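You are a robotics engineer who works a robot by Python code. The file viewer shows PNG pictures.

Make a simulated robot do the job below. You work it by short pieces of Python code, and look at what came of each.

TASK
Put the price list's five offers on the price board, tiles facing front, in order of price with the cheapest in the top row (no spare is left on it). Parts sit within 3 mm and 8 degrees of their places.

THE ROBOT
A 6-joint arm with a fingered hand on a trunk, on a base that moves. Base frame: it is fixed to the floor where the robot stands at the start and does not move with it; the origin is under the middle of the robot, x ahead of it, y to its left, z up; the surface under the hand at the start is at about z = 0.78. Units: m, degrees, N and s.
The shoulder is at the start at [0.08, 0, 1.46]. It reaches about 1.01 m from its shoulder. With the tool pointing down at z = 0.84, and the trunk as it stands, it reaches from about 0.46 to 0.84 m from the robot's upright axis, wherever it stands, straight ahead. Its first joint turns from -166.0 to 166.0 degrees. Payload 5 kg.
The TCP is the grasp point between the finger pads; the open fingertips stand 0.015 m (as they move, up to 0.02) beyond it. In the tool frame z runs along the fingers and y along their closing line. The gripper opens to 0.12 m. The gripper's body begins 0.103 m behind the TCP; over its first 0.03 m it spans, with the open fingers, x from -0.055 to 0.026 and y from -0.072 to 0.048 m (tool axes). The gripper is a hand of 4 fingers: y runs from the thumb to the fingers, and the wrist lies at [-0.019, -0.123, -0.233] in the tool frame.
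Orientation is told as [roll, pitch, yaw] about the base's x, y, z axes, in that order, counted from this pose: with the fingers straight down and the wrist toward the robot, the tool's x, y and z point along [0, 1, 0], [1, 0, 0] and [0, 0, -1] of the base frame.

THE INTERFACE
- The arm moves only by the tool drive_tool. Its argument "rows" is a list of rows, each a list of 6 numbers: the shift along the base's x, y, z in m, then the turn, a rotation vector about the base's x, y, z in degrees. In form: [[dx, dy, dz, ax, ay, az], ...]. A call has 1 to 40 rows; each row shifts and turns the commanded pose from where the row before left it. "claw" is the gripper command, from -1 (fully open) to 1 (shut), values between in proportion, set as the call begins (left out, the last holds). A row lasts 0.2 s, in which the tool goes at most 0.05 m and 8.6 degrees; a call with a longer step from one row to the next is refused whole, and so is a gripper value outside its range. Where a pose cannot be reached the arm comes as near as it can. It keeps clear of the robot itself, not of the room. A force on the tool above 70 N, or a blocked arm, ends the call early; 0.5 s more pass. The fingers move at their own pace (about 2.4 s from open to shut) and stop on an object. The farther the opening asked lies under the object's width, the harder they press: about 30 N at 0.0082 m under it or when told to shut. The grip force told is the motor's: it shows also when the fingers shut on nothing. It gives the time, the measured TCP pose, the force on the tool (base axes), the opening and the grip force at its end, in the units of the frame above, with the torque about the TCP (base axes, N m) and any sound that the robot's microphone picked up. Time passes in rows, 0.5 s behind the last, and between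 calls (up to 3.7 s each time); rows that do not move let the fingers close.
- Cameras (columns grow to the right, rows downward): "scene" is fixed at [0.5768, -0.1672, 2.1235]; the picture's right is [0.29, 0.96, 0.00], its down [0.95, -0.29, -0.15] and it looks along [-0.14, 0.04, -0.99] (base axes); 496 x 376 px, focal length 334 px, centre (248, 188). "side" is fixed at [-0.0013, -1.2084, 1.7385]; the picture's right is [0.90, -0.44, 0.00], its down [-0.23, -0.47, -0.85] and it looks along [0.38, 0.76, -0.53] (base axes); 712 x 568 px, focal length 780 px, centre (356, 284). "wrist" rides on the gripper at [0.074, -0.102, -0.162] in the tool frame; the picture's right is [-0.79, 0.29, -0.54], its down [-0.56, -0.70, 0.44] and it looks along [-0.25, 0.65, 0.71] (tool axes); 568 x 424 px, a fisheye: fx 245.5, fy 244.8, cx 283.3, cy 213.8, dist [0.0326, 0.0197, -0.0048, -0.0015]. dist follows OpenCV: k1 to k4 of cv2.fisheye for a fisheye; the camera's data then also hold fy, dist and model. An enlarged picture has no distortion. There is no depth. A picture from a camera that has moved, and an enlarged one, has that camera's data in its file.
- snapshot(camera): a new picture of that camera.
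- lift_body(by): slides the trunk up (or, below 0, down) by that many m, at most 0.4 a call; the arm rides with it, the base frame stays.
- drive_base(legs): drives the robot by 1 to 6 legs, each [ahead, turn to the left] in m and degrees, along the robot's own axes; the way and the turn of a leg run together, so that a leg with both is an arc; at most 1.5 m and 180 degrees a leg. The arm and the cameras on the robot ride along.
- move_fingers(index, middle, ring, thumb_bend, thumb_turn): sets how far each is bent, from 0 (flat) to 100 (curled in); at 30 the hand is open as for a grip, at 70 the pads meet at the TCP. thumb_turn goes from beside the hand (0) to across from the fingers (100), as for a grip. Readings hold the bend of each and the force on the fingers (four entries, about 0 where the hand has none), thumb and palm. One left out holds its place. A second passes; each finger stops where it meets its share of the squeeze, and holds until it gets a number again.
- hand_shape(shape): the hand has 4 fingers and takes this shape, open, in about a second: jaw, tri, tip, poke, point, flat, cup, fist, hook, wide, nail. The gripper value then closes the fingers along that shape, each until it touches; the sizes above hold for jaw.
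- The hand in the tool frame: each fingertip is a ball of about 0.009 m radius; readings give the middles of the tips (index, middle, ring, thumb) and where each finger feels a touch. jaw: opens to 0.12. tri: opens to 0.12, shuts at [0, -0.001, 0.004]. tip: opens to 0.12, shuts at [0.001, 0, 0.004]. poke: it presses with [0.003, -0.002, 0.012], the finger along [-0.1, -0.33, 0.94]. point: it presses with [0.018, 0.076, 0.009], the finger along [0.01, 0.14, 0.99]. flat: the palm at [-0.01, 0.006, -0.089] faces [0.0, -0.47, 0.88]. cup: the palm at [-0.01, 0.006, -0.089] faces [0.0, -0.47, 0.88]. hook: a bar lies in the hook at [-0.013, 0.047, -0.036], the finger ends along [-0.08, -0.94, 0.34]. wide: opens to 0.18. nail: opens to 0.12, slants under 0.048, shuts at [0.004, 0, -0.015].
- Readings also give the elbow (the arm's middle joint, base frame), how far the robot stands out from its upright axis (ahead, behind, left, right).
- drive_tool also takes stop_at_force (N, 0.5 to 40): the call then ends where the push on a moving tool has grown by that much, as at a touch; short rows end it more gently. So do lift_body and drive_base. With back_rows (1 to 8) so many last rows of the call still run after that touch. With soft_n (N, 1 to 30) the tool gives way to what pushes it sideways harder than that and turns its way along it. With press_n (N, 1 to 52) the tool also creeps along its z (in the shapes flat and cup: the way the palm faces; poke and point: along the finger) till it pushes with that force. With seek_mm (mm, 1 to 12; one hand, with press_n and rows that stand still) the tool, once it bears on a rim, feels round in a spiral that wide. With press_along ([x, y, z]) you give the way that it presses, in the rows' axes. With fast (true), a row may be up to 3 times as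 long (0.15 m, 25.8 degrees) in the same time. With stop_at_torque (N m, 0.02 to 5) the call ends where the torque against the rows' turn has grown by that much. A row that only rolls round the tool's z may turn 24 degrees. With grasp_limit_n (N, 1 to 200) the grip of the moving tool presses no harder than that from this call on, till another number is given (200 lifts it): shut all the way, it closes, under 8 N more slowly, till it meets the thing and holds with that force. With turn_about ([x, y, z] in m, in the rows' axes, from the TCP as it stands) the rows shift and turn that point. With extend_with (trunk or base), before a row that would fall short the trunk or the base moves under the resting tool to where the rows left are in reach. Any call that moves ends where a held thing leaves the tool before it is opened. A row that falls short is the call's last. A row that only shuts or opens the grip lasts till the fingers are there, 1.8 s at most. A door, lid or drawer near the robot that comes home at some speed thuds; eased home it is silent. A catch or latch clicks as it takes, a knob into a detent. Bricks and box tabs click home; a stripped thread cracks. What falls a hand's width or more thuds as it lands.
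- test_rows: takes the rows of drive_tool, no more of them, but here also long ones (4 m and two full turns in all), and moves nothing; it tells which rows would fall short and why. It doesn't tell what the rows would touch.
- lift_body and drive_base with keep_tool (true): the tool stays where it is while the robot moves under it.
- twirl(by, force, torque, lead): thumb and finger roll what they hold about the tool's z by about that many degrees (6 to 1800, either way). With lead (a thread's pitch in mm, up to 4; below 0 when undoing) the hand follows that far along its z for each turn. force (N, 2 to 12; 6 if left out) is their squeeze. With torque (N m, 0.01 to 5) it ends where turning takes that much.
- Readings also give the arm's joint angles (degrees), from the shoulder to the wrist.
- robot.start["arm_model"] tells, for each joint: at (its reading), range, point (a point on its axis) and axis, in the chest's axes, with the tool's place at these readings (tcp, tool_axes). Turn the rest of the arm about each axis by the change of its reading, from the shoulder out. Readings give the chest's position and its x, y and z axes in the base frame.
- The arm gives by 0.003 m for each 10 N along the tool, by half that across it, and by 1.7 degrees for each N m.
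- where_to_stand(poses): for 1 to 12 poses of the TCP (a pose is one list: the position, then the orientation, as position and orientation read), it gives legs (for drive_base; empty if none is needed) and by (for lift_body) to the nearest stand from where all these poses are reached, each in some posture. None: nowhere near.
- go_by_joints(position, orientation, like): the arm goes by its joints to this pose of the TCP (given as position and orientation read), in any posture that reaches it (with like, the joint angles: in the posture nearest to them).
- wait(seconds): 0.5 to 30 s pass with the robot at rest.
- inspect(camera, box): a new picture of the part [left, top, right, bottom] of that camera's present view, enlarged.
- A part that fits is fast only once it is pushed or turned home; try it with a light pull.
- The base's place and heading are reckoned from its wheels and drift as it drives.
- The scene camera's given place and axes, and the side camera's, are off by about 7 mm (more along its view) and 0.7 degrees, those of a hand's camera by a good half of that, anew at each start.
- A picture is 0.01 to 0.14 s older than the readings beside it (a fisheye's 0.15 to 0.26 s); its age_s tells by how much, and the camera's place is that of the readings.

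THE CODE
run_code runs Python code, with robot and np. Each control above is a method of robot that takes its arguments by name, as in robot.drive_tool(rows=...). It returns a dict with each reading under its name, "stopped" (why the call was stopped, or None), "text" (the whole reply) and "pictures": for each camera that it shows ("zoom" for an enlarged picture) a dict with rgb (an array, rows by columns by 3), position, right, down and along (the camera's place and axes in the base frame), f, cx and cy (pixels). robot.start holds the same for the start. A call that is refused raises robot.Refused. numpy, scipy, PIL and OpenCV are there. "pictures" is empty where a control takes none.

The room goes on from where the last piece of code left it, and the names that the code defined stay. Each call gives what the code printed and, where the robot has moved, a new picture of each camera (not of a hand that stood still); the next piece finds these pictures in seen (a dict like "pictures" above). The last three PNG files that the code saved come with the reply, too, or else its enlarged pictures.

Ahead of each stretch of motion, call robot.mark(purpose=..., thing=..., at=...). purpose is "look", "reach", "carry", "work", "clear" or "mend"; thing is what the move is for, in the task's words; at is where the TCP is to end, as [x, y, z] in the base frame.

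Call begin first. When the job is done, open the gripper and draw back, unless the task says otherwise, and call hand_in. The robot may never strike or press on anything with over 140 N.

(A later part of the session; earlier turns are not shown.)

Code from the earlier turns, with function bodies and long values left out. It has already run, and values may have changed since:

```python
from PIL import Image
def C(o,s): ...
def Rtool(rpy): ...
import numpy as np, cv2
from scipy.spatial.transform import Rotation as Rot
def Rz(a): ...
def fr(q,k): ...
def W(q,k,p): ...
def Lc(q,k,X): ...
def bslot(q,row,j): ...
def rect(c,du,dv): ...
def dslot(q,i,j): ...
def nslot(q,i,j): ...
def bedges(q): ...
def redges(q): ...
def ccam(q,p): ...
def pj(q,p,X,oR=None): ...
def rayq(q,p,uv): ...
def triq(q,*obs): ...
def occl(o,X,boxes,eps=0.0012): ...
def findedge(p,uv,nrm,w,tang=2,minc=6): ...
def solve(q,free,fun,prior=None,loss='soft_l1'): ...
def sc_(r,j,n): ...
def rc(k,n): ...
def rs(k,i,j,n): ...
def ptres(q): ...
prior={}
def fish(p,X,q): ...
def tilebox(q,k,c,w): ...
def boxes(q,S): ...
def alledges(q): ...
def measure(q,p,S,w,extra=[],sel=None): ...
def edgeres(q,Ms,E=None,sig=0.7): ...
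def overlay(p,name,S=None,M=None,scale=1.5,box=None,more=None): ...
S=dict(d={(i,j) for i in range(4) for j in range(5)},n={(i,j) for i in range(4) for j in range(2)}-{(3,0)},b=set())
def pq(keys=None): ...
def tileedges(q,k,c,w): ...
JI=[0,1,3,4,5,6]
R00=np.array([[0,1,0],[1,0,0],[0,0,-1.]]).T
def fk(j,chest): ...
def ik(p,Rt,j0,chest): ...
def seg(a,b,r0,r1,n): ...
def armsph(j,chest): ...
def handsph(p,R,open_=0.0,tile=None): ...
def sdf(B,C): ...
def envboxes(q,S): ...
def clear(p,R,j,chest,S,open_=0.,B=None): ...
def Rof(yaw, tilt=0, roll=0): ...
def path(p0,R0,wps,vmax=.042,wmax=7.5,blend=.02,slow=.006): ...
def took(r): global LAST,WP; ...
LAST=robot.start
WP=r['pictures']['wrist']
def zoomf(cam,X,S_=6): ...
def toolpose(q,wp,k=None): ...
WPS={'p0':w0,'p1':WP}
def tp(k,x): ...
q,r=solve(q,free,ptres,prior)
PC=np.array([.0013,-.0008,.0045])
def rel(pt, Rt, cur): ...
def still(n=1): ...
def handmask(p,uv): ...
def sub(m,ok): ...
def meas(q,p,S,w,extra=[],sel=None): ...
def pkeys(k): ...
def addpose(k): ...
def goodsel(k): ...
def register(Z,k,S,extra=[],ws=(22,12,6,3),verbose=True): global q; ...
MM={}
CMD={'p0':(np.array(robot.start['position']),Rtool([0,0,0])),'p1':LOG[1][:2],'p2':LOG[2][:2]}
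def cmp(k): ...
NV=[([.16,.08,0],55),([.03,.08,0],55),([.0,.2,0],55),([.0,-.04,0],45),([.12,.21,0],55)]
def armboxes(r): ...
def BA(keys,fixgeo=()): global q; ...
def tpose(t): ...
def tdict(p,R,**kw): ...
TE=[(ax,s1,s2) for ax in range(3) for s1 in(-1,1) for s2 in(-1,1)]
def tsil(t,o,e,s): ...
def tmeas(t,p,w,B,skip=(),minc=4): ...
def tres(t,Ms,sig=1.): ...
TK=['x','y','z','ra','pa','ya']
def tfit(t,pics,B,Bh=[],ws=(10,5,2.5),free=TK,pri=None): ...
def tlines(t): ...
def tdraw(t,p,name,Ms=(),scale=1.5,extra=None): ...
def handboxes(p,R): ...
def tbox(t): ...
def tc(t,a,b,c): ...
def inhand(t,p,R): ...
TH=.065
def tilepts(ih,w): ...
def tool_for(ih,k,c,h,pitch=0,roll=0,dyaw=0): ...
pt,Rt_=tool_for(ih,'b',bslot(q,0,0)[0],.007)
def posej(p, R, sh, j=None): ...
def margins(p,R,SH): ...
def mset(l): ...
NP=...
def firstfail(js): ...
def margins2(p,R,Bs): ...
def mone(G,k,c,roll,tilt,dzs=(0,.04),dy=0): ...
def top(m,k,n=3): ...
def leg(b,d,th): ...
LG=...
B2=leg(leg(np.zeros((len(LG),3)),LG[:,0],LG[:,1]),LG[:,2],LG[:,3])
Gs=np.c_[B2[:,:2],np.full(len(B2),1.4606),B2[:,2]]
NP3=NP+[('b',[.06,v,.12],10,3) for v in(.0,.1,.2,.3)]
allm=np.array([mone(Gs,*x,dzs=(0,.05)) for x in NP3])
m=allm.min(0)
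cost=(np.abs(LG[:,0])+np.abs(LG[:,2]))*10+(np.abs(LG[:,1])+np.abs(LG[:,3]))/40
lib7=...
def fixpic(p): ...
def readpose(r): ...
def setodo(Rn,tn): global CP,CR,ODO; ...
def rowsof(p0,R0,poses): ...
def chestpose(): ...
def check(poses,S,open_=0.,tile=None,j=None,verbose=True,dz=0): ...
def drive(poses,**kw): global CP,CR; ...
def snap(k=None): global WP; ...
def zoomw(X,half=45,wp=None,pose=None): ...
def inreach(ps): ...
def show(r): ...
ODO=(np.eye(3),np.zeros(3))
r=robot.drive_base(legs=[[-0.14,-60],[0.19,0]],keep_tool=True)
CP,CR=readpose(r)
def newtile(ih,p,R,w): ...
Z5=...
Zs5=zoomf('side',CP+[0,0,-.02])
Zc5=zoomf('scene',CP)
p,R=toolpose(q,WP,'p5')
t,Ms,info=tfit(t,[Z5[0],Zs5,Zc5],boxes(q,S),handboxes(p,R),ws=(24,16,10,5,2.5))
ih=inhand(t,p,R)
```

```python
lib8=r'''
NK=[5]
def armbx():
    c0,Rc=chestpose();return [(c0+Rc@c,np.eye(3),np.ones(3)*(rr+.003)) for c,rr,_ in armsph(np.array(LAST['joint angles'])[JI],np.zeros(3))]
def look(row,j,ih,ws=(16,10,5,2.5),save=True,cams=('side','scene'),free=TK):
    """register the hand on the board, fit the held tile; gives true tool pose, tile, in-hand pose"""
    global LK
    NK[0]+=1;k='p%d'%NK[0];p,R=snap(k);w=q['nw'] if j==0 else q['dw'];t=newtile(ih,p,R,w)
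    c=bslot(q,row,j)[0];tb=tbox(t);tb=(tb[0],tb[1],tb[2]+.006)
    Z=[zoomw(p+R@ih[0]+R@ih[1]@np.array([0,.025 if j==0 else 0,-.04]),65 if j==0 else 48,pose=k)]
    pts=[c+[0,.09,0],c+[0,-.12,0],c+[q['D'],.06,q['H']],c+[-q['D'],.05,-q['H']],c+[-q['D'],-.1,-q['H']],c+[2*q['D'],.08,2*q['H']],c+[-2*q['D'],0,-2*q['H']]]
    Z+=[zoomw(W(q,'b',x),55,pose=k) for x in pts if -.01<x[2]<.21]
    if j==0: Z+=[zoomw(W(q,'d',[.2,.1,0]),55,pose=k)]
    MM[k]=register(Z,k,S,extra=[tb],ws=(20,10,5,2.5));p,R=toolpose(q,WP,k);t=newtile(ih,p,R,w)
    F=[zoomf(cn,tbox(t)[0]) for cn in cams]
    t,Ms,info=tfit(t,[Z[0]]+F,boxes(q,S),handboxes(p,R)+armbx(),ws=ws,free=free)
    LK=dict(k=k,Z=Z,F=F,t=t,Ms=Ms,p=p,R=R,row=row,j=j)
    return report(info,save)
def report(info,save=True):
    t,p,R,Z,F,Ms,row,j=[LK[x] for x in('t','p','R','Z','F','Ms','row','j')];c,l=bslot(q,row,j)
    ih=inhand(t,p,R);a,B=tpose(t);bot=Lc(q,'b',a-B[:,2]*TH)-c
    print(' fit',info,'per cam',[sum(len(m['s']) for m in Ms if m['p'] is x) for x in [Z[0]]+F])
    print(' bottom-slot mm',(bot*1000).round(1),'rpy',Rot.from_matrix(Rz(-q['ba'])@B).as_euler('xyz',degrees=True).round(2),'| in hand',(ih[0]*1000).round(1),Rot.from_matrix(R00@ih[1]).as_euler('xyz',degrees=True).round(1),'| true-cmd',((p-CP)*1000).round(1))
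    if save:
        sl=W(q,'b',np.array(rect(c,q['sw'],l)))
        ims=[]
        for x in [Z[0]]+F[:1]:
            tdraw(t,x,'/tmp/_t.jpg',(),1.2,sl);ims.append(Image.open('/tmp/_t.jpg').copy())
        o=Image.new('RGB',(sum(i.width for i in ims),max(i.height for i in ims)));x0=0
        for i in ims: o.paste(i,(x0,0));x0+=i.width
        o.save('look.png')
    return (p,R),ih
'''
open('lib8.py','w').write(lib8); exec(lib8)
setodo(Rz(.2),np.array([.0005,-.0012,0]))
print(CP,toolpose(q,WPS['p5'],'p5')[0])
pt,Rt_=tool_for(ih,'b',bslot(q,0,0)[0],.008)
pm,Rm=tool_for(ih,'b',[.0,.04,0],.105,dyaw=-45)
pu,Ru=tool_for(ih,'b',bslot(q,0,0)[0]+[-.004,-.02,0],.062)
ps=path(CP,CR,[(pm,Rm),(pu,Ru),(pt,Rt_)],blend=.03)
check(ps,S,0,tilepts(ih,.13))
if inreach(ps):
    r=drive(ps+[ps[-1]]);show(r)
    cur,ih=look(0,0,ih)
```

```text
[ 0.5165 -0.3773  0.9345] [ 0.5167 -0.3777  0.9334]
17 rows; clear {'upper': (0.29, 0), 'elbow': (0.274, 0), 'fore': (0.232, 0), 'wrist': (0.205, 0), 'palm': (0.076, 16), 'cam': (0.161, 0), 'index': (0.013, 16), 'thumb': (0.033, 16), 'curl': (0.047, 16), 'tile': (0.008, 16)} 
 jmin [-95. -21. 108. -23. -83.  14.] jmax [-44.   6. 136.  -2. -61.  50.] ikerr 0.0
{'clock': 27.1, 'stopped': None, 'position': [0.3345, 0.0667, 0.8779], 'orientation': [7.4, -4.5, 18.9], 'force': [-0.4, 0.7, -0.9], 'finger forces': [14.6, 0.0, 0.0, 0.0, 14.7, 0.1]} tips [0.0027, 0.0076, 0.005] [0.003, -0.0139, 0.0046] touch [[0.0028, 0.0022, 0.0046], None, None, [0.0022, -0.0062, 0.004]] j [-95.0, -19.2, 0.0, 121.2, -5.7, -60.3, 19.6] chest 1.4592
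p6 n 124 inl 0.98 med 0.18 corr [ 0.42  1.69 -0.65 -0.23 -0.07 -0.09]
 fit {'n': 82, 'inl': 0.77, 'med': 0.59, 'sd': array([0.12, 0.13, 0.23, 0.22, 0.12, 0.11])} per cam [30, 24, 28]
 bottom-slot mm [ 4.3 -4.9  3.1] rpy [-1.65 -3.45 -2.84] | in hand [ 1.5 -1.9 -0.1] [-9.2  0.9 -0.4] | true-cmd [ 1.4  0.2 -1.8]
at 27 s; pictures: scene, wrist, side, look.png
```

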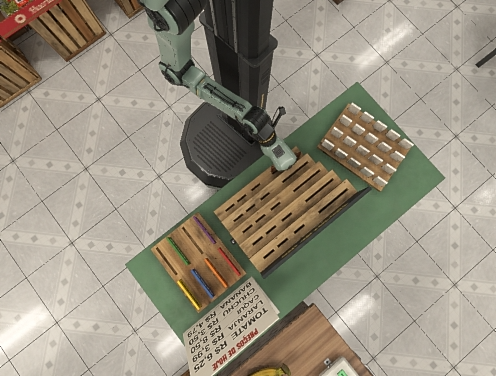

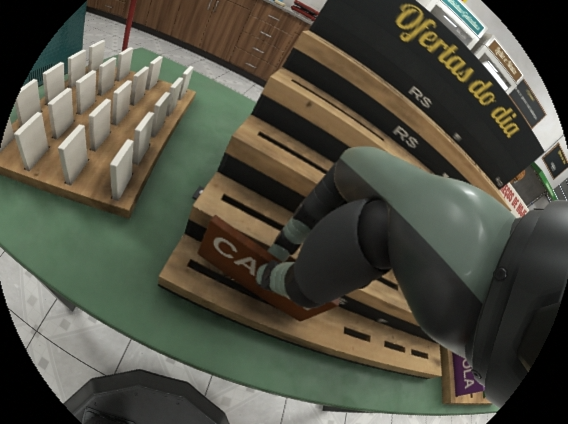

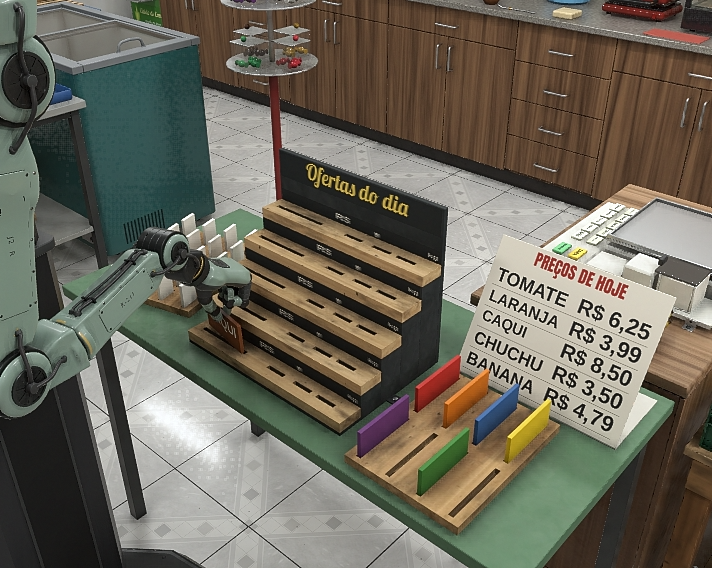

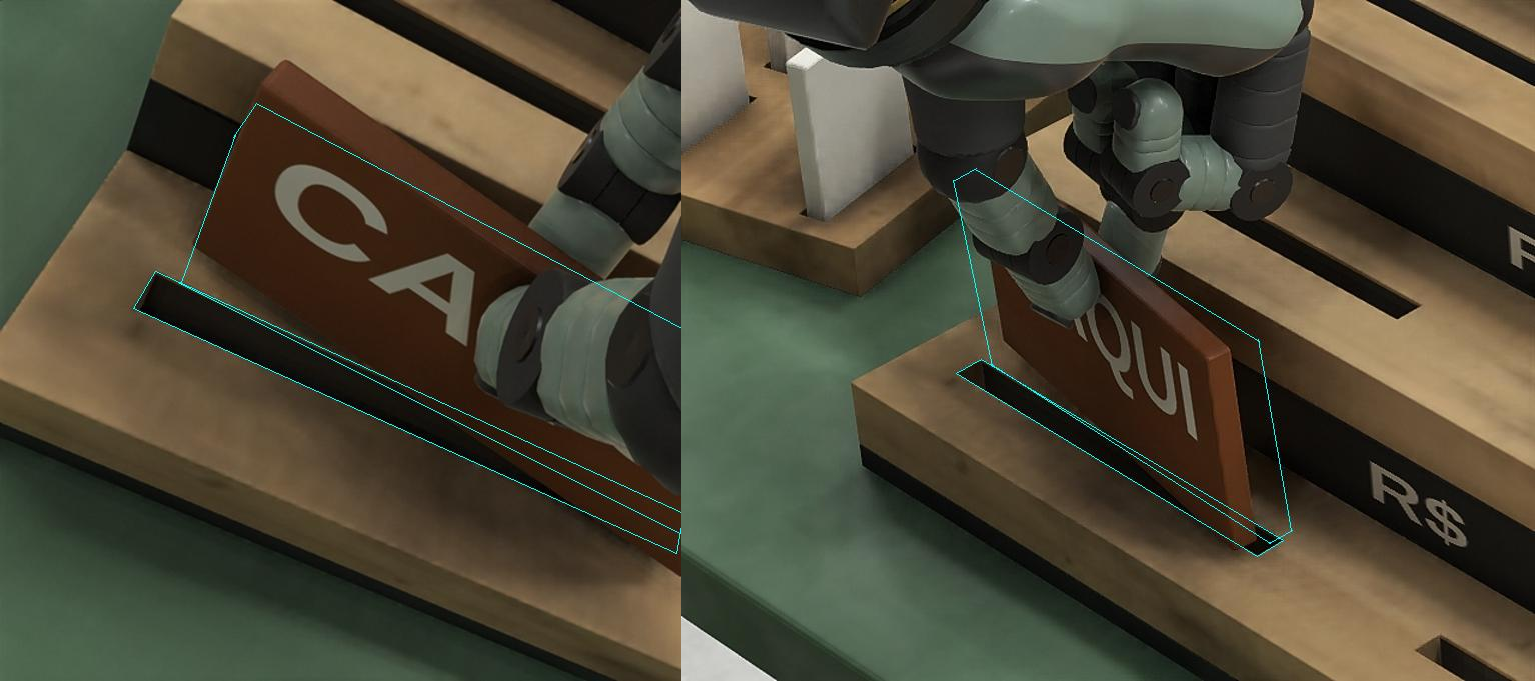

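```python
lib9=r'''
def gscore(t,pics,B,Bh):
    sc=0
    for p in pics:
        if '_g' not in p:
            im=cv2.GaussianBlur(np.sqrt(np.asarray(p['rgb']).astype(np.float32)+4)*14,(0,0),2.0)
            p['_g']=(cv2.Sobel(im,cv2.CV_32F,1,0)/8,cv2.Sobel(im,cv2.CV_32F,0,1)/8);p['_oR']=ccam(q,p)
        o,Rc=p['_oR'];H,Wd=p['rgb'].shape[:2]
        for e in range(12):
            L=[t['tt'],t['w'],t['h']][TE[e][0]]
            if L<.02: continue
            X,d,sil=tsil(t,o,e,np.linspace(.04,.96,int(L/.005)))
            if not sil: continue
            uv=pj(q,p,X,(o,Rc));tg=uv[-1]-uv[0];tg/=np.linalg.norm(tg);ij=uv.astype(int)
            ok=(ij[:,0]>=0)&(ij[:,0]<Wd)&(ij[:,1]>=0)&(ij[:,1]<H);ij=ij[ok]
            g=np.linalg.norm(-tg[1]*p['_g'][0][ij[:,1],ij[:,0]]+tg[0]*p['_g'][1][ij[:,1],ij[:,0]],axis=1)
            sc+=np.minimum(g,4).sum()
    return sc
def coarse(t,pics,p,R,ih,yaws,pitches,rolls,shifts=((0,0),)):
    f=LAST['fingertips'];c=p+R@((np.array(f[0])+np.array(f[3]))/2);a,B=tpose(t);loc=(c-a)@B;loc[0]=0;out=[]
    for y in yaws:
        for pi in pitches:
            for ro in rolls:
                Bn=B@Rot.from_euler('xyz',[ro,pi,y],degrees=True).as_matrix()
                for du,dv in shifts:
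                    tt=dict(t);tt.update(tdict(c-Bn@(loc+[du,dv,0]),Bn));out.append((gscore(tt,pics,None,None),y,pi,ro,tt))
    out.sort(key=lambda x:-x[0]);return out
def refit(ih,yaws=np.arange(-20,20.1,1.5),pitches=np.arange(-6,6.1,2),rolls=(-2,0,2),n=4,save=True):
    p,R=LK['p'],LK['R'];pics=[LK['Z'][0]]+LK['F'];t=newtile(ih,p,R,LK['t']['w'])
    o=coarse(t,pics[:2],p,R,ih,yaws,pitches,rolls);best=None;B=boxes(q,S);Bh=handboxes(p,R)+armbx()
    for s,y,pi,ro,tt in o[:n]:
        try: t,Ms,info=tfit(tt,pics,B,Bh,ws=(10,5,2.5))
        except Exception as ex: continue
        v=info['n']*info['inl']
        if best is None or v>best[0]: best=(v,t,Ms,info)
    LK.update(t=best[1],Ms=best[2]);return report(best[3],save)
'''
open('lib9.py','w').write(lib9); exec(lib9)
ih5=inhand(t,*toolpose(q,WPS['p5'],'p5'))
cur,ih=refit(ih5)
```

```text
fit {'n': 177, 'inl': 0.9, 'med': 0.31, 'sd': array([0.07, 0.07, 0.1 , 0.09, 0.06, 0.05])} per cam [46, 79, 52]
 bottom-slot mm [ 2.3 -2.1  6.1] rpy [  0.37  -1.82 -10.04] | in hand [ 2.7 -2.  -3.1] [-7.6  1.6 -7.8] | true-cmd [ 1.4  0.2 -1.8]
at 27 s; pictures: look.png
```

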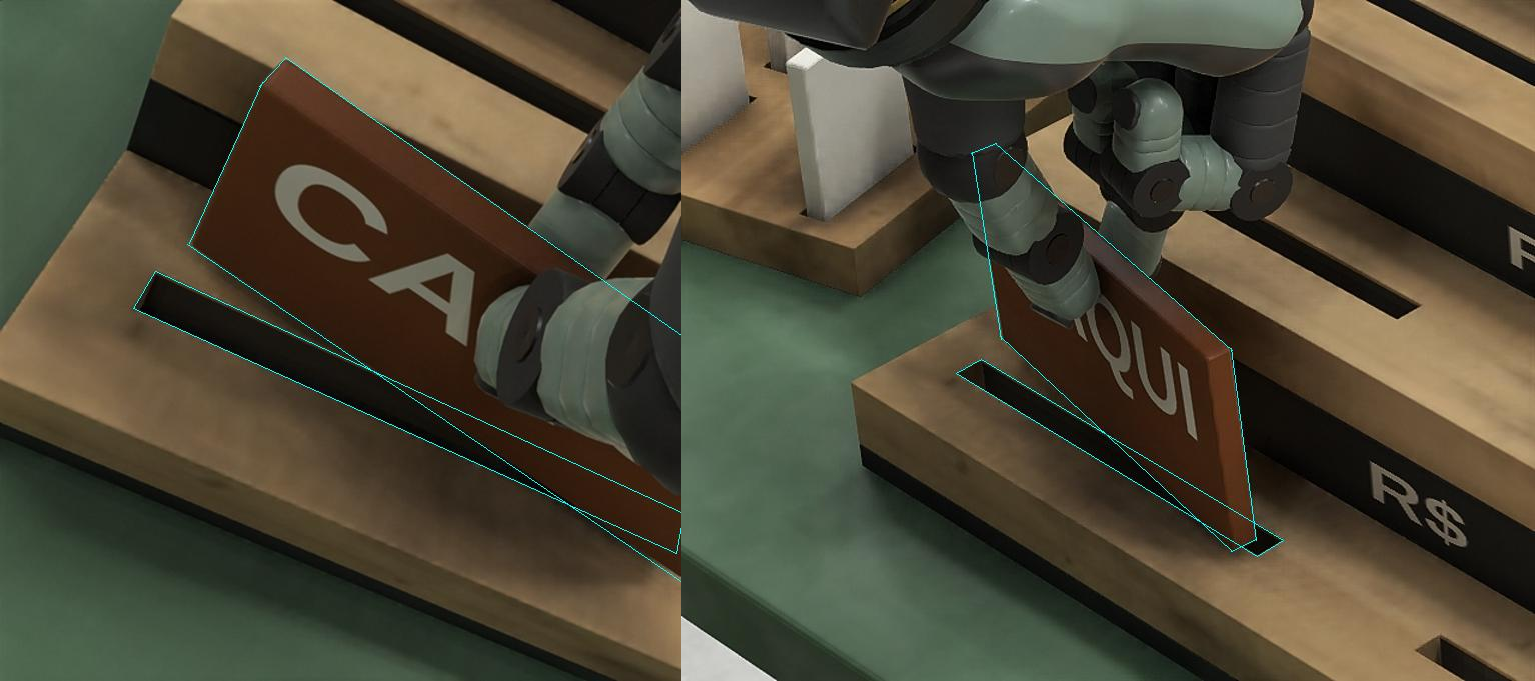

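```python
for n in range(4):
    r=took(robot.wait(seconds=0.5));print(r['clock'],r['fingertips'][0],r['fingertips'][3],r['finger forces'],r['finger_force'],r['bend'],r['grip_width'])
    cur,ih2=look(0,0,ih,save=False);cur,ih=refit(ih,save=(n==3))
```

```text
27.6 [0.0027, 0.0076, 0.005] [0.0021, -0.0129, 0.0038] [14.9, 0.0, 0.0, 0.1, 14.9, 0.0] 14.2 [69.0, 100.0, 100.0, 68.0, 100.0] 0.0021
p7 n 137 inl 0.99 med 0.16 corr [ 0.4   1.62 -1.23 -0.17 -0.06 -0.11]
 fit {'n': 110, 'inl': 0.88, 'med': 0.4, 'sd': array([0.09, 0.07, 0.13, 0.1 , 0.07, 0.07])} per cam [47, 35, 28]
 bottom-slot mm [-2.4 -3.3 10.8] rpy [-0.93 -0.94 -9.71] | in hand [ 3.2 -5.  -8.7] [-9.   2.5 -7.6] | true-cmd [ 1.3  0.3 -2.4]
 fit {'n': 160, 'inl': 0.68, 'med': 0.37, 'sd': array([0.09, 0.08, 0.11, 0.08, 0.08, 0.05])} per cam [33, 81, 46]
 bottom-slot mm [ 2.6 -3.3  5.6] rpy [-0.53 -2.04 -6.8 ] | in hand [ 2.3 -1.7 -3.2] [-8.4  1.8 -4.5] | true-cmd [ 1.3  0.3 -2.4]
28.1 [0.0027, 0.0076, 0.005] [0.0021, -0.0129, 0.0038] [14.9, 0.1, 0.1, 0.1, 14.9, 0.0] 14.8 [69.0, 100.0, 100.0, 68.0, 100.0] 0.0021
p8 n 131 inl 0.98 med 0.19 corr [ 0.39  1.6  -1.21 -0.17 -0.06 -0.11]
 fit {'n': 192, 'inl': 0.94, 'med': 0.22, 'sd': array([0.06, 0.06, 0.08, 0.07, 0.05, 0.04])} per cam [57, 79, 56]
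 bottom-slot mm [ 2.9 -3.4  5.5] rpy [-0.7  -1.91 -4.92] | in hand [ 2.3 -1.4 -3.1] [-8.4  2.2 -2.7] | true-cmd [ 1.3  0.2 -2.4]
 fit {'n': 200, 'inl': 0.94, 'med': 0.21, 'sd': array([0.05, 0.06, 0.08, 0.06, 0.04, 0.03])} per cam [59, 85, 56]
 bottom-slot mm [ 2.8 -3.4  5.5] rpy [-0.72 -1.9  -4.93] | in hand [ 2.3 -1.4 -3.1] [-8.5  2.2 -2.7] | true-cmd [ 1.3  0.2 -2.4]
28.6 [0.0027, 0.0076, 0.005] [0.0021, -0.0129, 0.0038] [14.9, 0.0, 0.0, 0.0, 14.8, 0.1] 15.1 [69.0, 100.0, 100.0, 68.0, 100.0] 0.0021
p9 n 122 inl 0.99 med 0.19 corr [ 0.4   1.6  -1.19 -0.17 -0.06 -0.11]
 fit {'n': 188, 'inl': 0.96, 'med': 0.2, 'sd': array([0.05, 0.05, 0.08, 0.06, 0.05, 0.03])} per cam [55, 81, 52]
 bottom-slot mm [ 2.9 -3.4  5.5] rpy [-0.75 -1.87 -4.93] | in hand [ 2.3 -1.3 -3. ] [-8.5  2.2 -2.7] | true-cmd [ 1.3  0.2 -2.4]
 fit {'n': 190, 'inl': 0.97, 'med': 0.2, 'sd': array([0.05, 0.05, 0.08, 0.06, 0.04, 0.04])} per cam [55, 81, 54]
 bottom-slot mm [ 2.9 -3.4  5.5] rpy [-0.74 -1.88 -4.92] | in hand [ 2.3 -1.3 -3.1] [-8.5  2.2 -2.7] | true-cmd [ 1.3  0.2 -2.4]
29.1 [0.0027, 0.0076, 0.005] [0.0021, -0.0129, 0.0038] [15.0, 0.1, 0.0, 0.0, 14.9, 0.0] 15.0 [69.0, 100.0, 100.0, 68.0, 100.0] 0.0021
p10 n 121 inl 0.99 med 0.17 corr [ 0.42  1.58 -1.17 -0.17 -0.06 -0.11]
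 fit {'n': 192, 'inl': 0.96, 'med': 0.21, 'sd': array([0.05, 0.05, 0.08, 0.06, 0.04, 0.04])} per cam [55, 84, 53]
 bottom-slot mm [ 2.9 -3.4  5.5] rpy [-0.74 -1.88 -4.91] | in hand [ 2.3 -1.3 -3. ] [-8.5  2.2 -2.7] | true-cmd [ 1.3  0.2 -2.4]
 fit {'n': 195, 'inl': 0.97, 'med': 0.23, 'sd': array([0.06, 0.05, 0.08, 0.06, 0.05, 0.04])} per cam [55, 85, 55]
 bottom-slot mm [ 2.9 -3.4  5.5] rpy [-0.73 -1.88 -4.9 ] | in hand [ 2.3 -1.4 -3.1] [-8.5  2.2 -2.7] | true-cmd [ 1.3  0.2 -2.4]
at 29 s; pictures: scene, wrist, side, look.png
```

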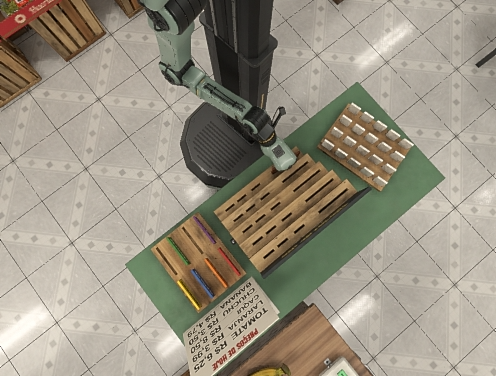

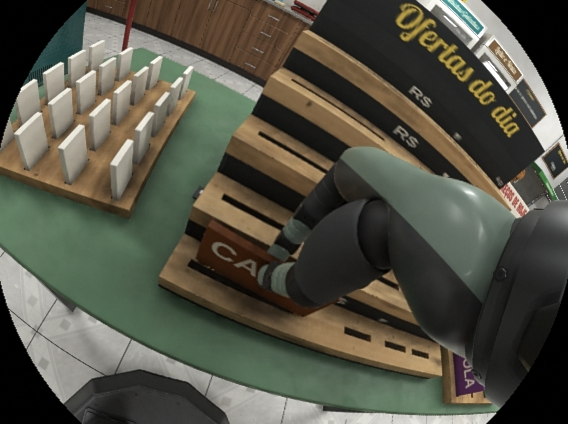

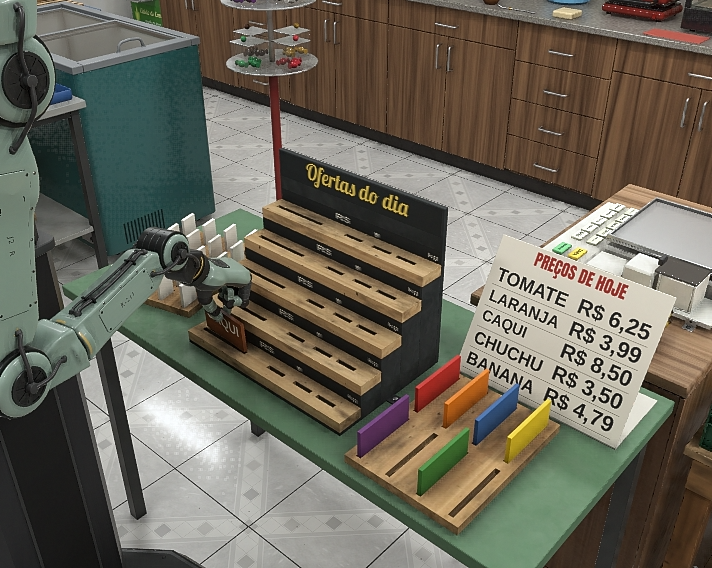

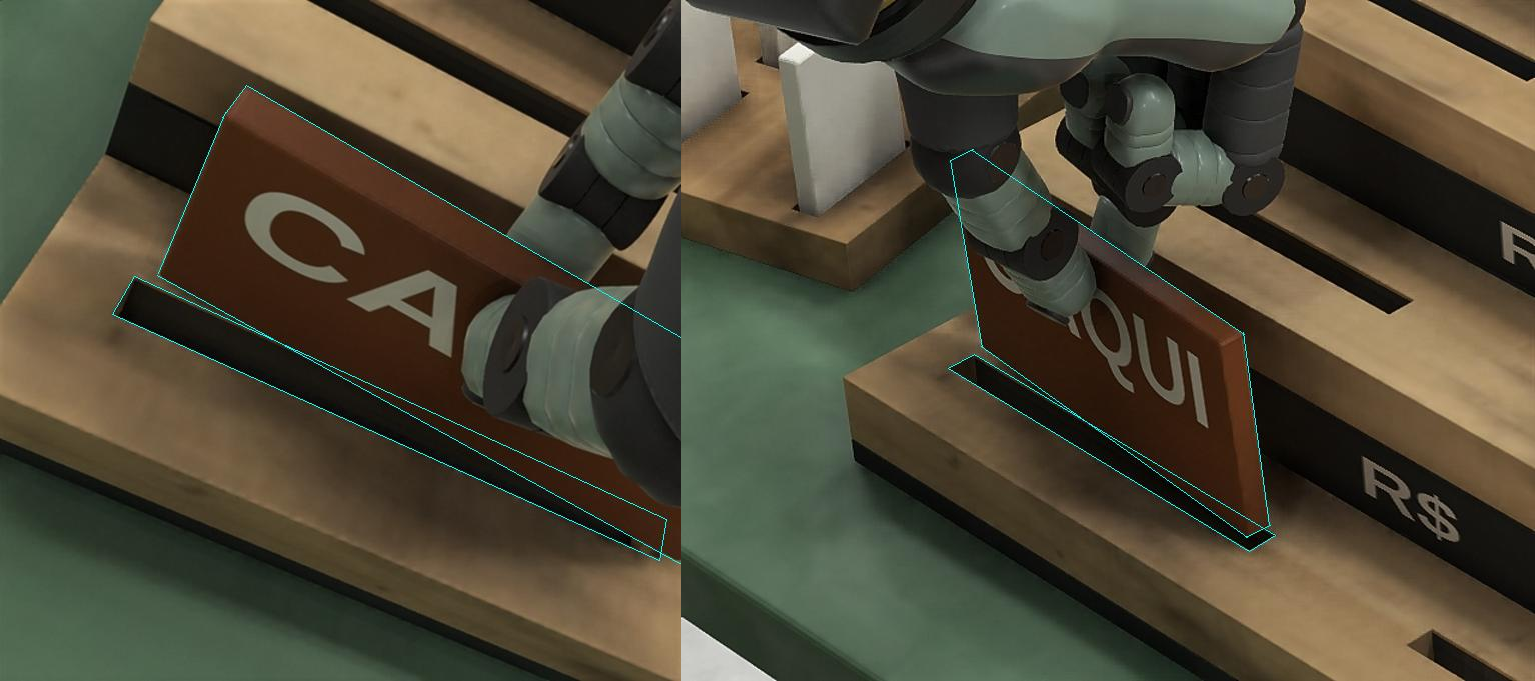

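```python
def aim(cur,ih,row,j,h,pitch=0,roll=0,du=0):
    pt,Rt_=tool_for(ih,'b',bslot(q,row,j)[0]+[du,0,0],h,pitch,roll);return rel(pt,Rt_,cur)
a,Ra=aim(cur,ih,0,0,.0025,-.5)
ps=path(CP,CR,[(a,Ra)],vmax=.012,wmax=3,slow=.004);print(len(ps))
r=drive(ps+[ps[-1]]*2);show(r)
cur,ih2=look(0,0,ih,ws=(8,4,2.5))
```

```text
3
{'clock': 30.2, 'stopped': None, 'position': [0.3311, 0.0691, 0.8755], 'orientation': [8.4, -3.3, 24.1], 'force': [-0.3, 1.0, -0.6], 'finger forces': [14.9, 0.0, 0.0, 0.0, 15.0, 0.0]} tips [0.0027, 0.0076, 0.005] [-0.0002, -0.0133, 0.0032] touch [[0.0026, 0.0022, 0.0055], None, None, [0.0005, -0.0069, 0.0043]] j [-91.7, -18.4, 0.0, 120.8, 1.7, -61.3, 10.3] chest 1.4592
p11 n 128 inl 0.99 med 0.15 corr [ 0.73  1.43 -1.49 -0.09 -0.15 -0.08]
 fit {'n': 77, 'inl': 0.77, 'med': 0.41, 'sd': array([0.18, 0.19, 0.27, 0.14, 0.17, 0.12])} per cam [28, 32, 17]
 bottom-slot mm [ 0.6 -0.7  3.4] rpy [-0.66 -0.98  1.18] | in hand [ 2.1 -1.7 -1.9] [-9.1  2.2 -1.6] | true-cmd [ 1.7  0.4 -0.3]
at 30 s; pictures: scene, wrist, side, look.png
```

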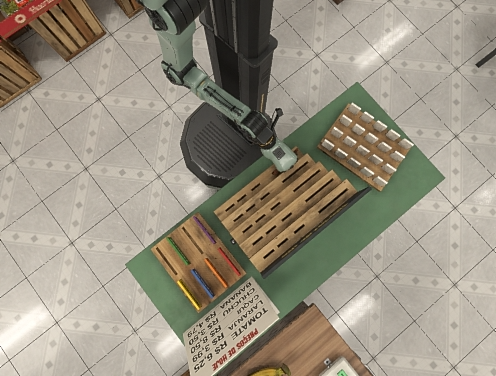

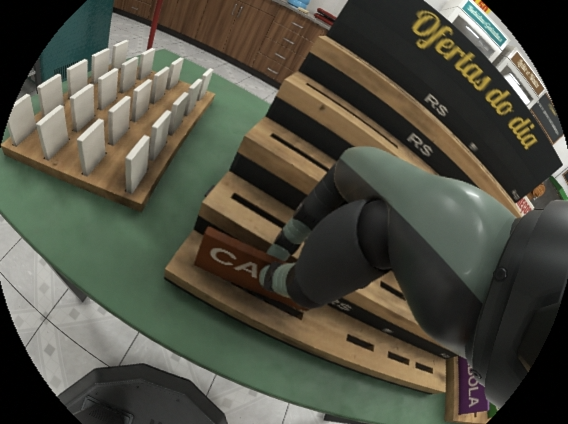

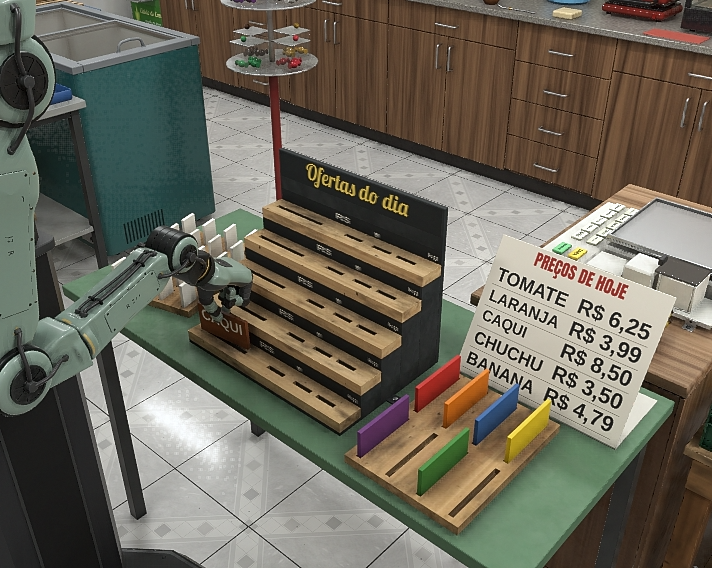

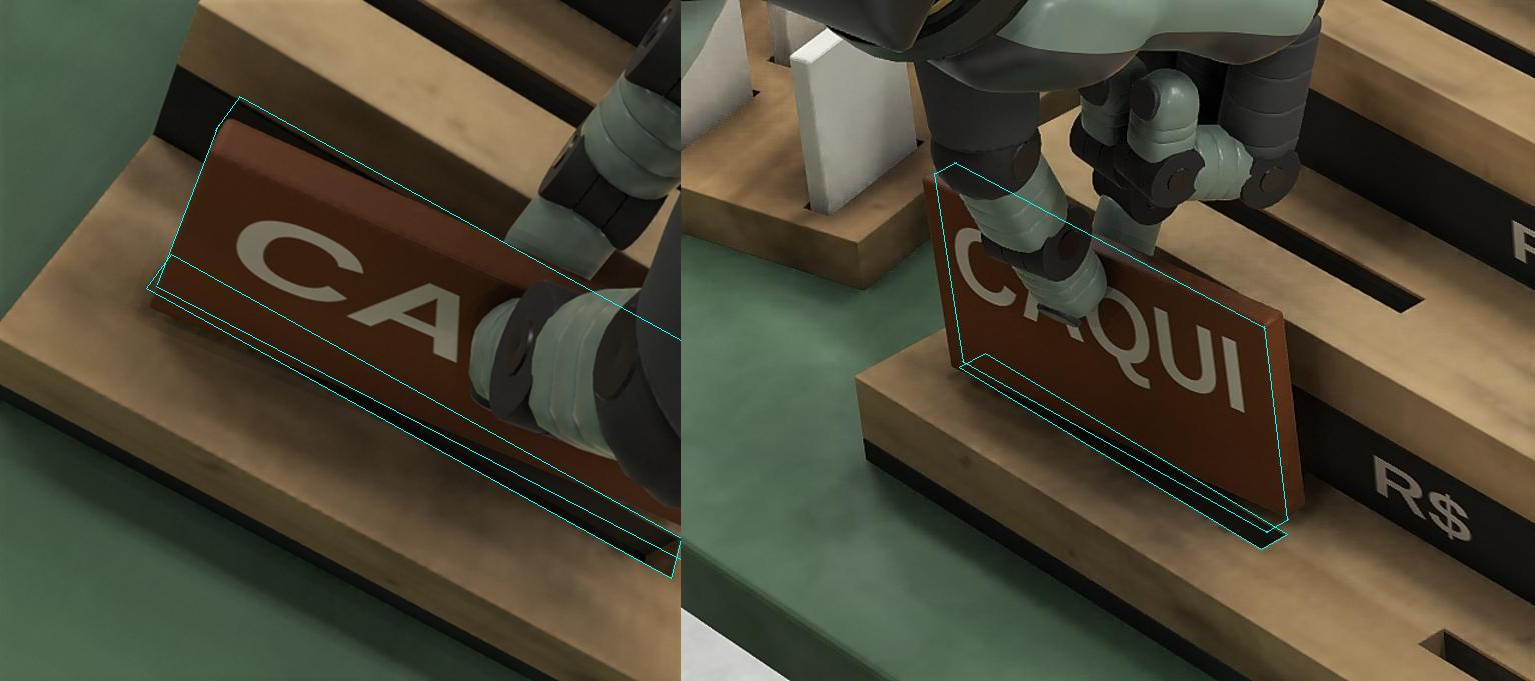

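```python
cur,ih=refit(ih)
```

```text
fit {'n': 193, 'inl': 0.98, 'med': 0.26, 'sd': array([0.05, 0.07, 0.08, 0.08, 0.05, 0.05])} per cam [58, 86, 49]
 bottom-slot mm [ 1.3 -1.3  4.7] rpy [-0.72 -0.94  6.7 ] | in hand [ 1.7 -1.  -3.3] [-8.8  3.   3.9] | true-cmd [ 1.7  0.4 -0.3]
at 30 s; pictures: look.png
```

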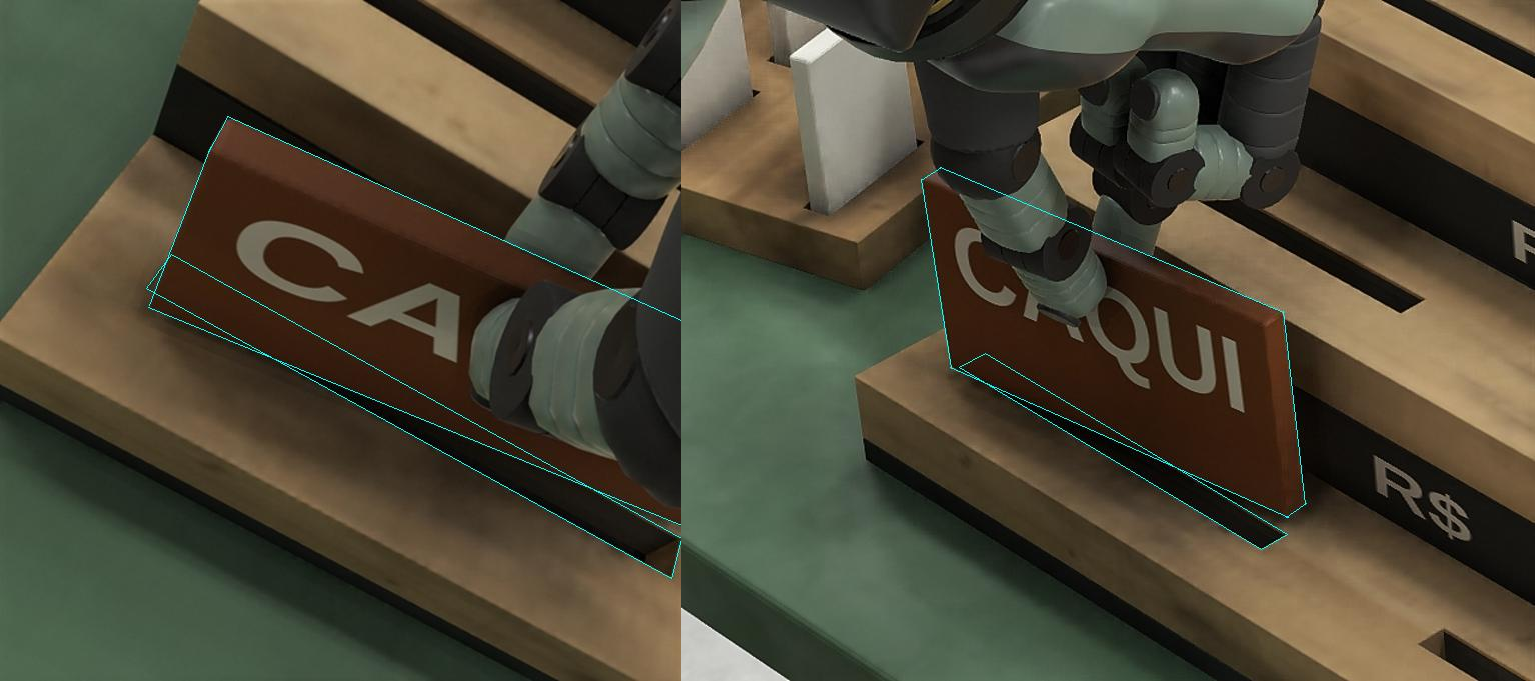

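```python
def corner_aim(cur,ih,row,j,side,inset,h,roll,pitch=0,du=0,dyaw=0):
    """side=+1: left bottom corner leads; it is put inset from its home place, h above the mouth"""
    w=q['nw'] if j==0 else q['dw'];c=bslot(q,row,j)[0]
    Rt=Rz(q['ba']+dyaw)@Rot.from_euler('xy',[-side*roll,pitch],degrees=True).as_matrix()
    cor=W(q,'b',c+[du,side*(w/2-inset),h]);top=cor-Rt@np.array([0,side*w/2,-TH]);R=Rt@ih[1].T
    return rel(top-R@ih[0],R,cur)
def corners():
    t=LK['t'];c=bslot(q,LK['row'],LK['j'])[0];a,B=tpose(t)
    for s in(1,-1): print('  corner',s,((Lc(q,'b',a+B@np.array([0,s*t['w']/2,-TH]))-c-[0,s*t['w']/2,0])*1000).round(1),end='')
    print()
def look2(row,j,ih,**kw):
    import io,contextlib
    with contextlib.redirect_stdout(io.StringIO()): look(row,j,ih,ws=(5,),save=False)
    o=refit(ih,**kw);corners();return o
a,Ra=corner_aim(cur,ih,0,0,1,.005,.002,7,-.5)
ps=path(CP,CR,[(a,Ra)],vmax=.012,wmax=4,slow=.005);print(len(ps));check(ps,S,0,tilepts(ih,.13))
r=drive(ps+[ps[-1]]);show(r)
cur,ih=look2(0,0,ih)
```

```text
3
3 rows; clear {'upper': (0.392, 2), 'elbow': (0.379, 2), 'fore': (0.241, 0), 'wrist': (0.232, 0), 'palm': (0.073, 0), 'cam': (0.212, 2), 'index': (0.013, 0), 'thumb': (0.035, 0), 'curl': (0.046, 0), 'tile': (0.002, 2)} 
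 jmin [-102.  -18.  121.  -15.  -67.   16.] jmax [-95. -17. 122.  -4. -63.  26.] ikerr 0.0
{'clock': 31.2, 'stopped': None, 'position': [0.3287, 0.0721, 0.8804], 'orientation': [1.8, -3.3, 17.5], 'force': [0.6, 0.5, -0.3], 'finger forces': [15.0, 0.0, 0.1, 0.0, 14.9, 0.0]} tips [0.0027, 0.0076, 0.005] [-0.0002, -0.0133, 0.0032] touch [[0.0022, 0.0021, 0.0048], None, None, [0.0014, -0.0059, 0.0045]] j [-101.9, -17.2, 0.0, 121.5, -15.4, -67.0, 26.5] chest 1.4592
 fit {'n': 159, 'inl': 0.92, 'med': 0.26, 'sd': array([0.06, 0.05, 0.08, 0.06, 0.04, 0.05])} per cam [58, 73, 28]
 bottom-slot mm [-2.4 -3.7 10.5] rpy [-5.66 -0.56  1.48] | in hand [ 1.9 -2.8 -5.8] [-8.5  2.5  4. ] | true-cmd [ 1.4 -0.6 -2. ]
  corner 1 [-4.  -4.   4.1]  corner -1 [-0.8 -3.4 16.9]
at 31 s; pictures: scene, wrist, side, look.png
```

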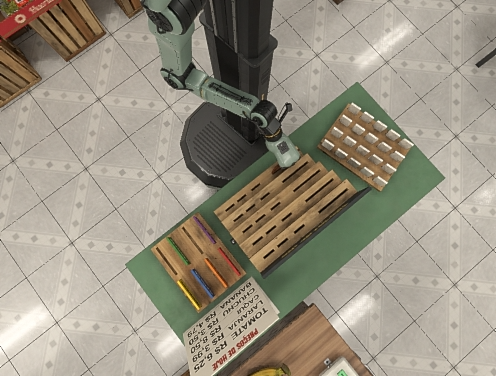

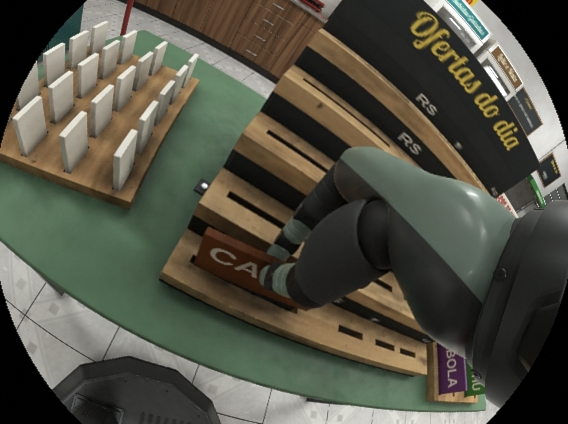

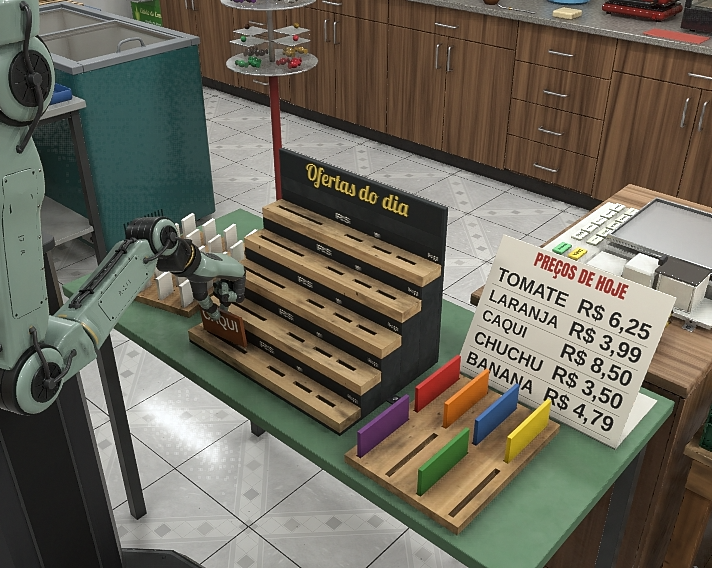

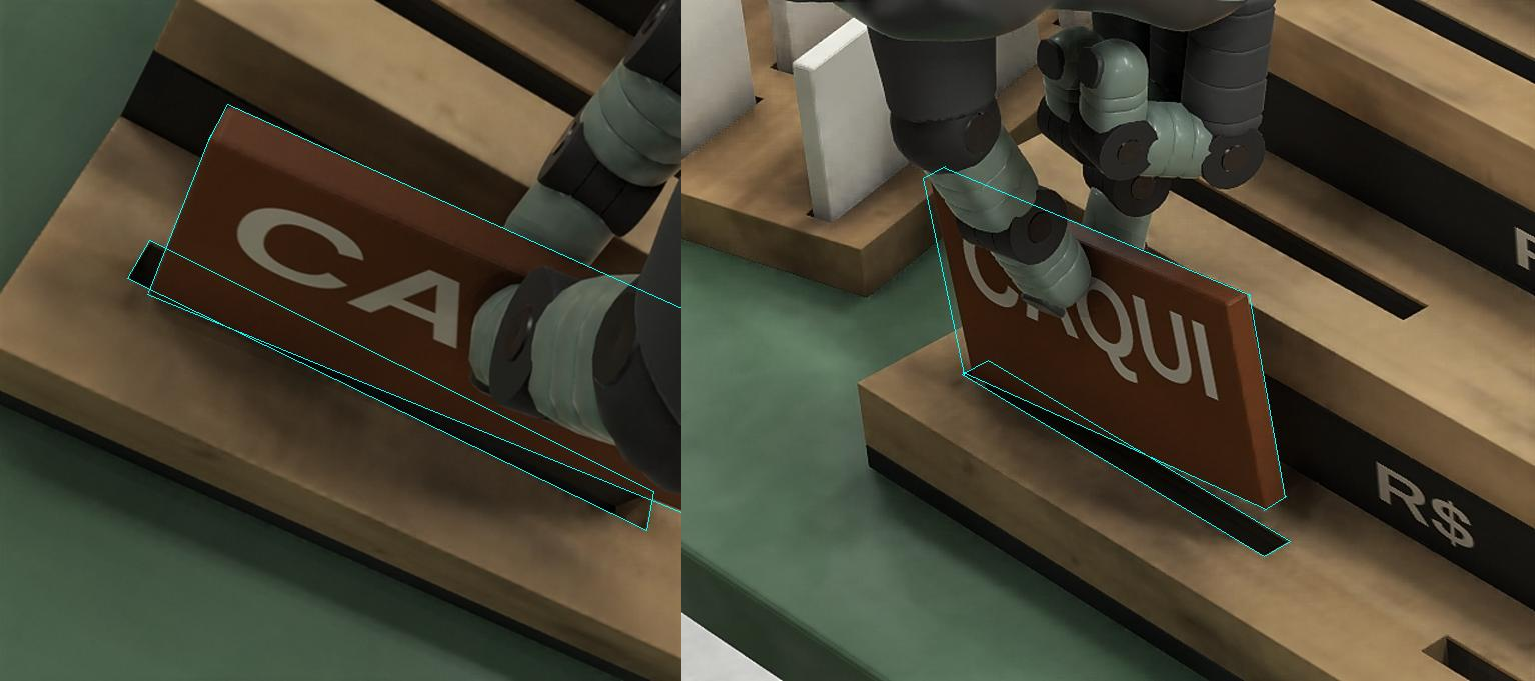

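```python
print(CP,Rot.from_matrix(CR@R00.T).as_euler('xyz',degrees=True))
r=took(robot.wait(seconds=0.5));show(r)
cur,ih=look2(0,0,(np.array([.0017,-.001,-.0033]),ih[1]))
print(Rot.from_matrix(cur[1]@R00.T).as_euler('xyz',degrees=True))
```

```text
[0.3293 0.0718 0.8813] [ 1.8662 -3.1946 17.6762]
{'clock': 31.7, 'stopped': None, 'position': [0.3289, 0.0721, 0.8804], 'orientation': [1.8, -3.2, 17.5], 'force': [0.4, 0.2, -0.4], 'finger forces': [14.8, 0.1, 0.1, 0.0, 14.9, 0.1]} tips [0.0027, 0.0076, 0.005] [-0.0002, -0.0133, 0.0032] touch [[0.0026, 0.002, 0.0049], None, None, [0.001, -0.0063, 0.0043]] j [-101.8, -17.2, 0.0, 121.5, -15.3, -67.0, 26.3] chest 1.4592
 fit {'n': 191, 'inl': 0.97, 'med': 0.12, 'sd': array([0.04, 0.04, 0.06, 0.05, 0.04, 0.03])} per cam [60, 95, 36]
 bottom-slot mm [-1.  -4.5  9.5] rpy [-6.94 -0.23  0.08] | in hand [ 1.8 -1.1 -3.2] [-8.6  3.   3.9] | true-cmd [ 1.2  0.1 -0.5]
  corner 1 [-1.1 -5.   1.7]  corner -1 [-0.9 -4.  17.4]
[ 1.9282 -3.1336 17.8298]
at 32 s; pictures: scene, wrist, side, look.png
```

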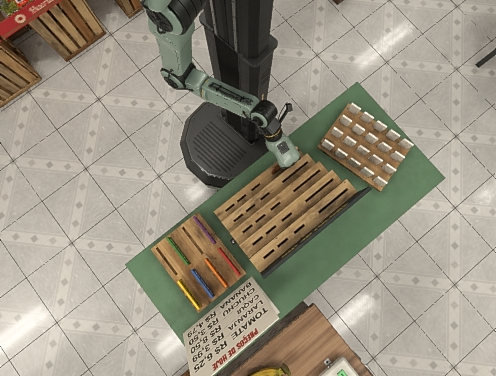

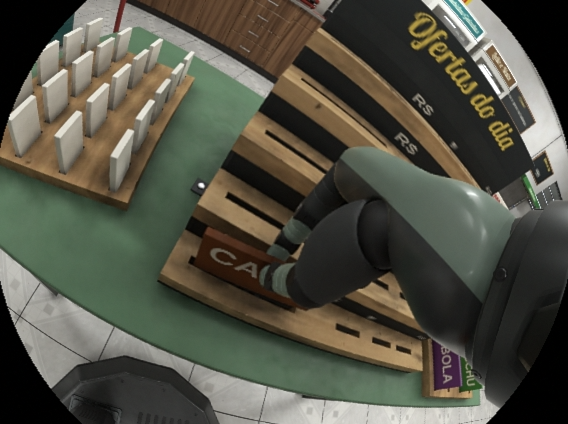

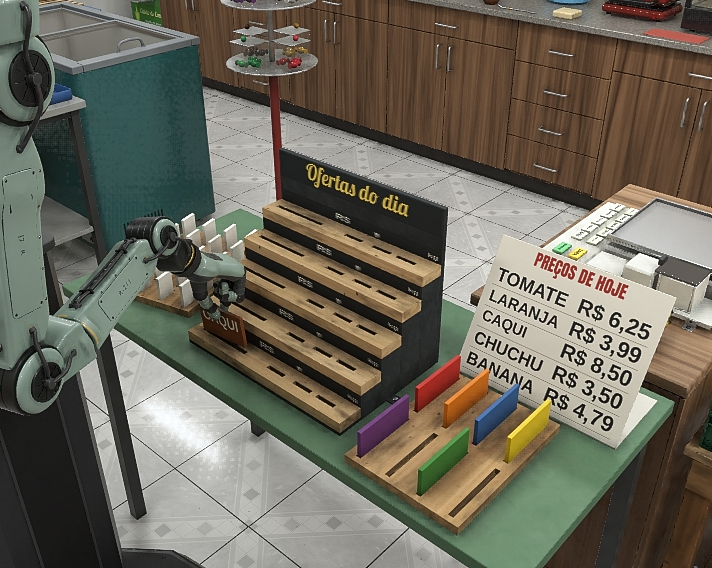

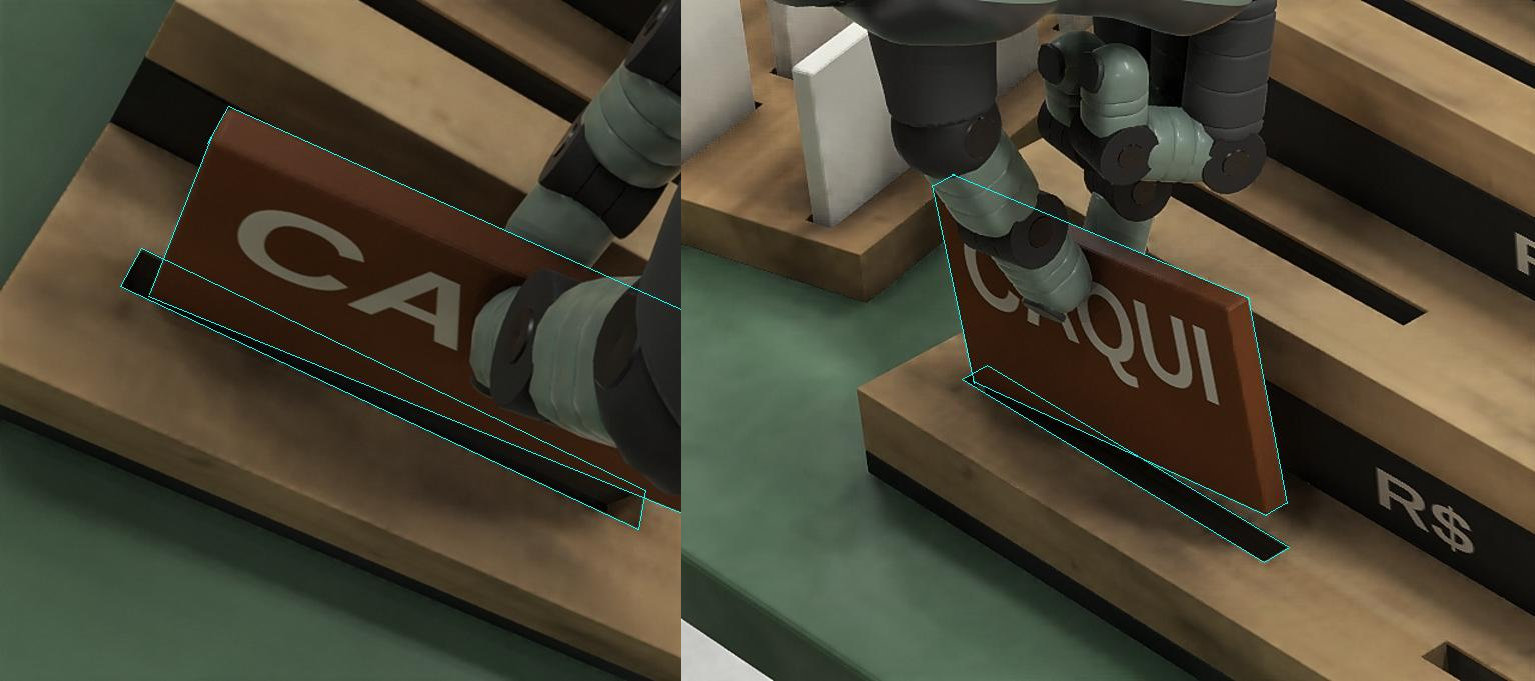

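```python
ps=[corner_aim(cur,ih,0,0,1,i,h,ro,-.3) for i,h,ro in((.005,.001,7),(.004,-.0015,7),(.002,-.004,6))]
r=drive(ps+[ps[-1]]*2,stop_at_force=3);show(r)
cur,ih=look2(0,0,ih,yaws=np.arange(-9,9.1,1.5))
```

```text
{'clock': 32.8, 'stopped': None, 'position': [0.3298, 0.0751, 0.8729], 'orientation': [2.9, -3.2, 17.5], 'force': [-0.7, 0.6, -0.1], 'finger forces': [14.9, 0.0, 0.1, 0.0, 14.9, 0.0]} tips [0.0027, 0.0076, 0.005] [-0.0002, -0.0133, 0.0032] touch [[0.0017, 0.0024, 0.005], None, None, [0.0002, -0.0053, 0.0036]] j [-101.4, -17.3, 0.0, 120.3, -14.5, -65.3, 26.6] chest 1.4592
 fit {'n': 155, 'inl': 0.88, 'med': 0.29, 'sd': array([0.07, 0.07, 0.11, 0.1 , 0.06, 0.07])} per cam [47, 77, 31]
 bottom-slot mm [ 1.1 -1.1  2. ] rpy [-6.15 -0.14 -0.02] | in hand [ 1.7 -0.6 -1.8] [-8.7  3.2  3.8] | true-cmd [ 1.6  1.  -0.1]
  corner 1 [ 1.1 -1.5 -5. ]  corner -1 [ 1.  -0.8  9. ]
at 33 s; pictures: scene, wrist, side, look.png
```

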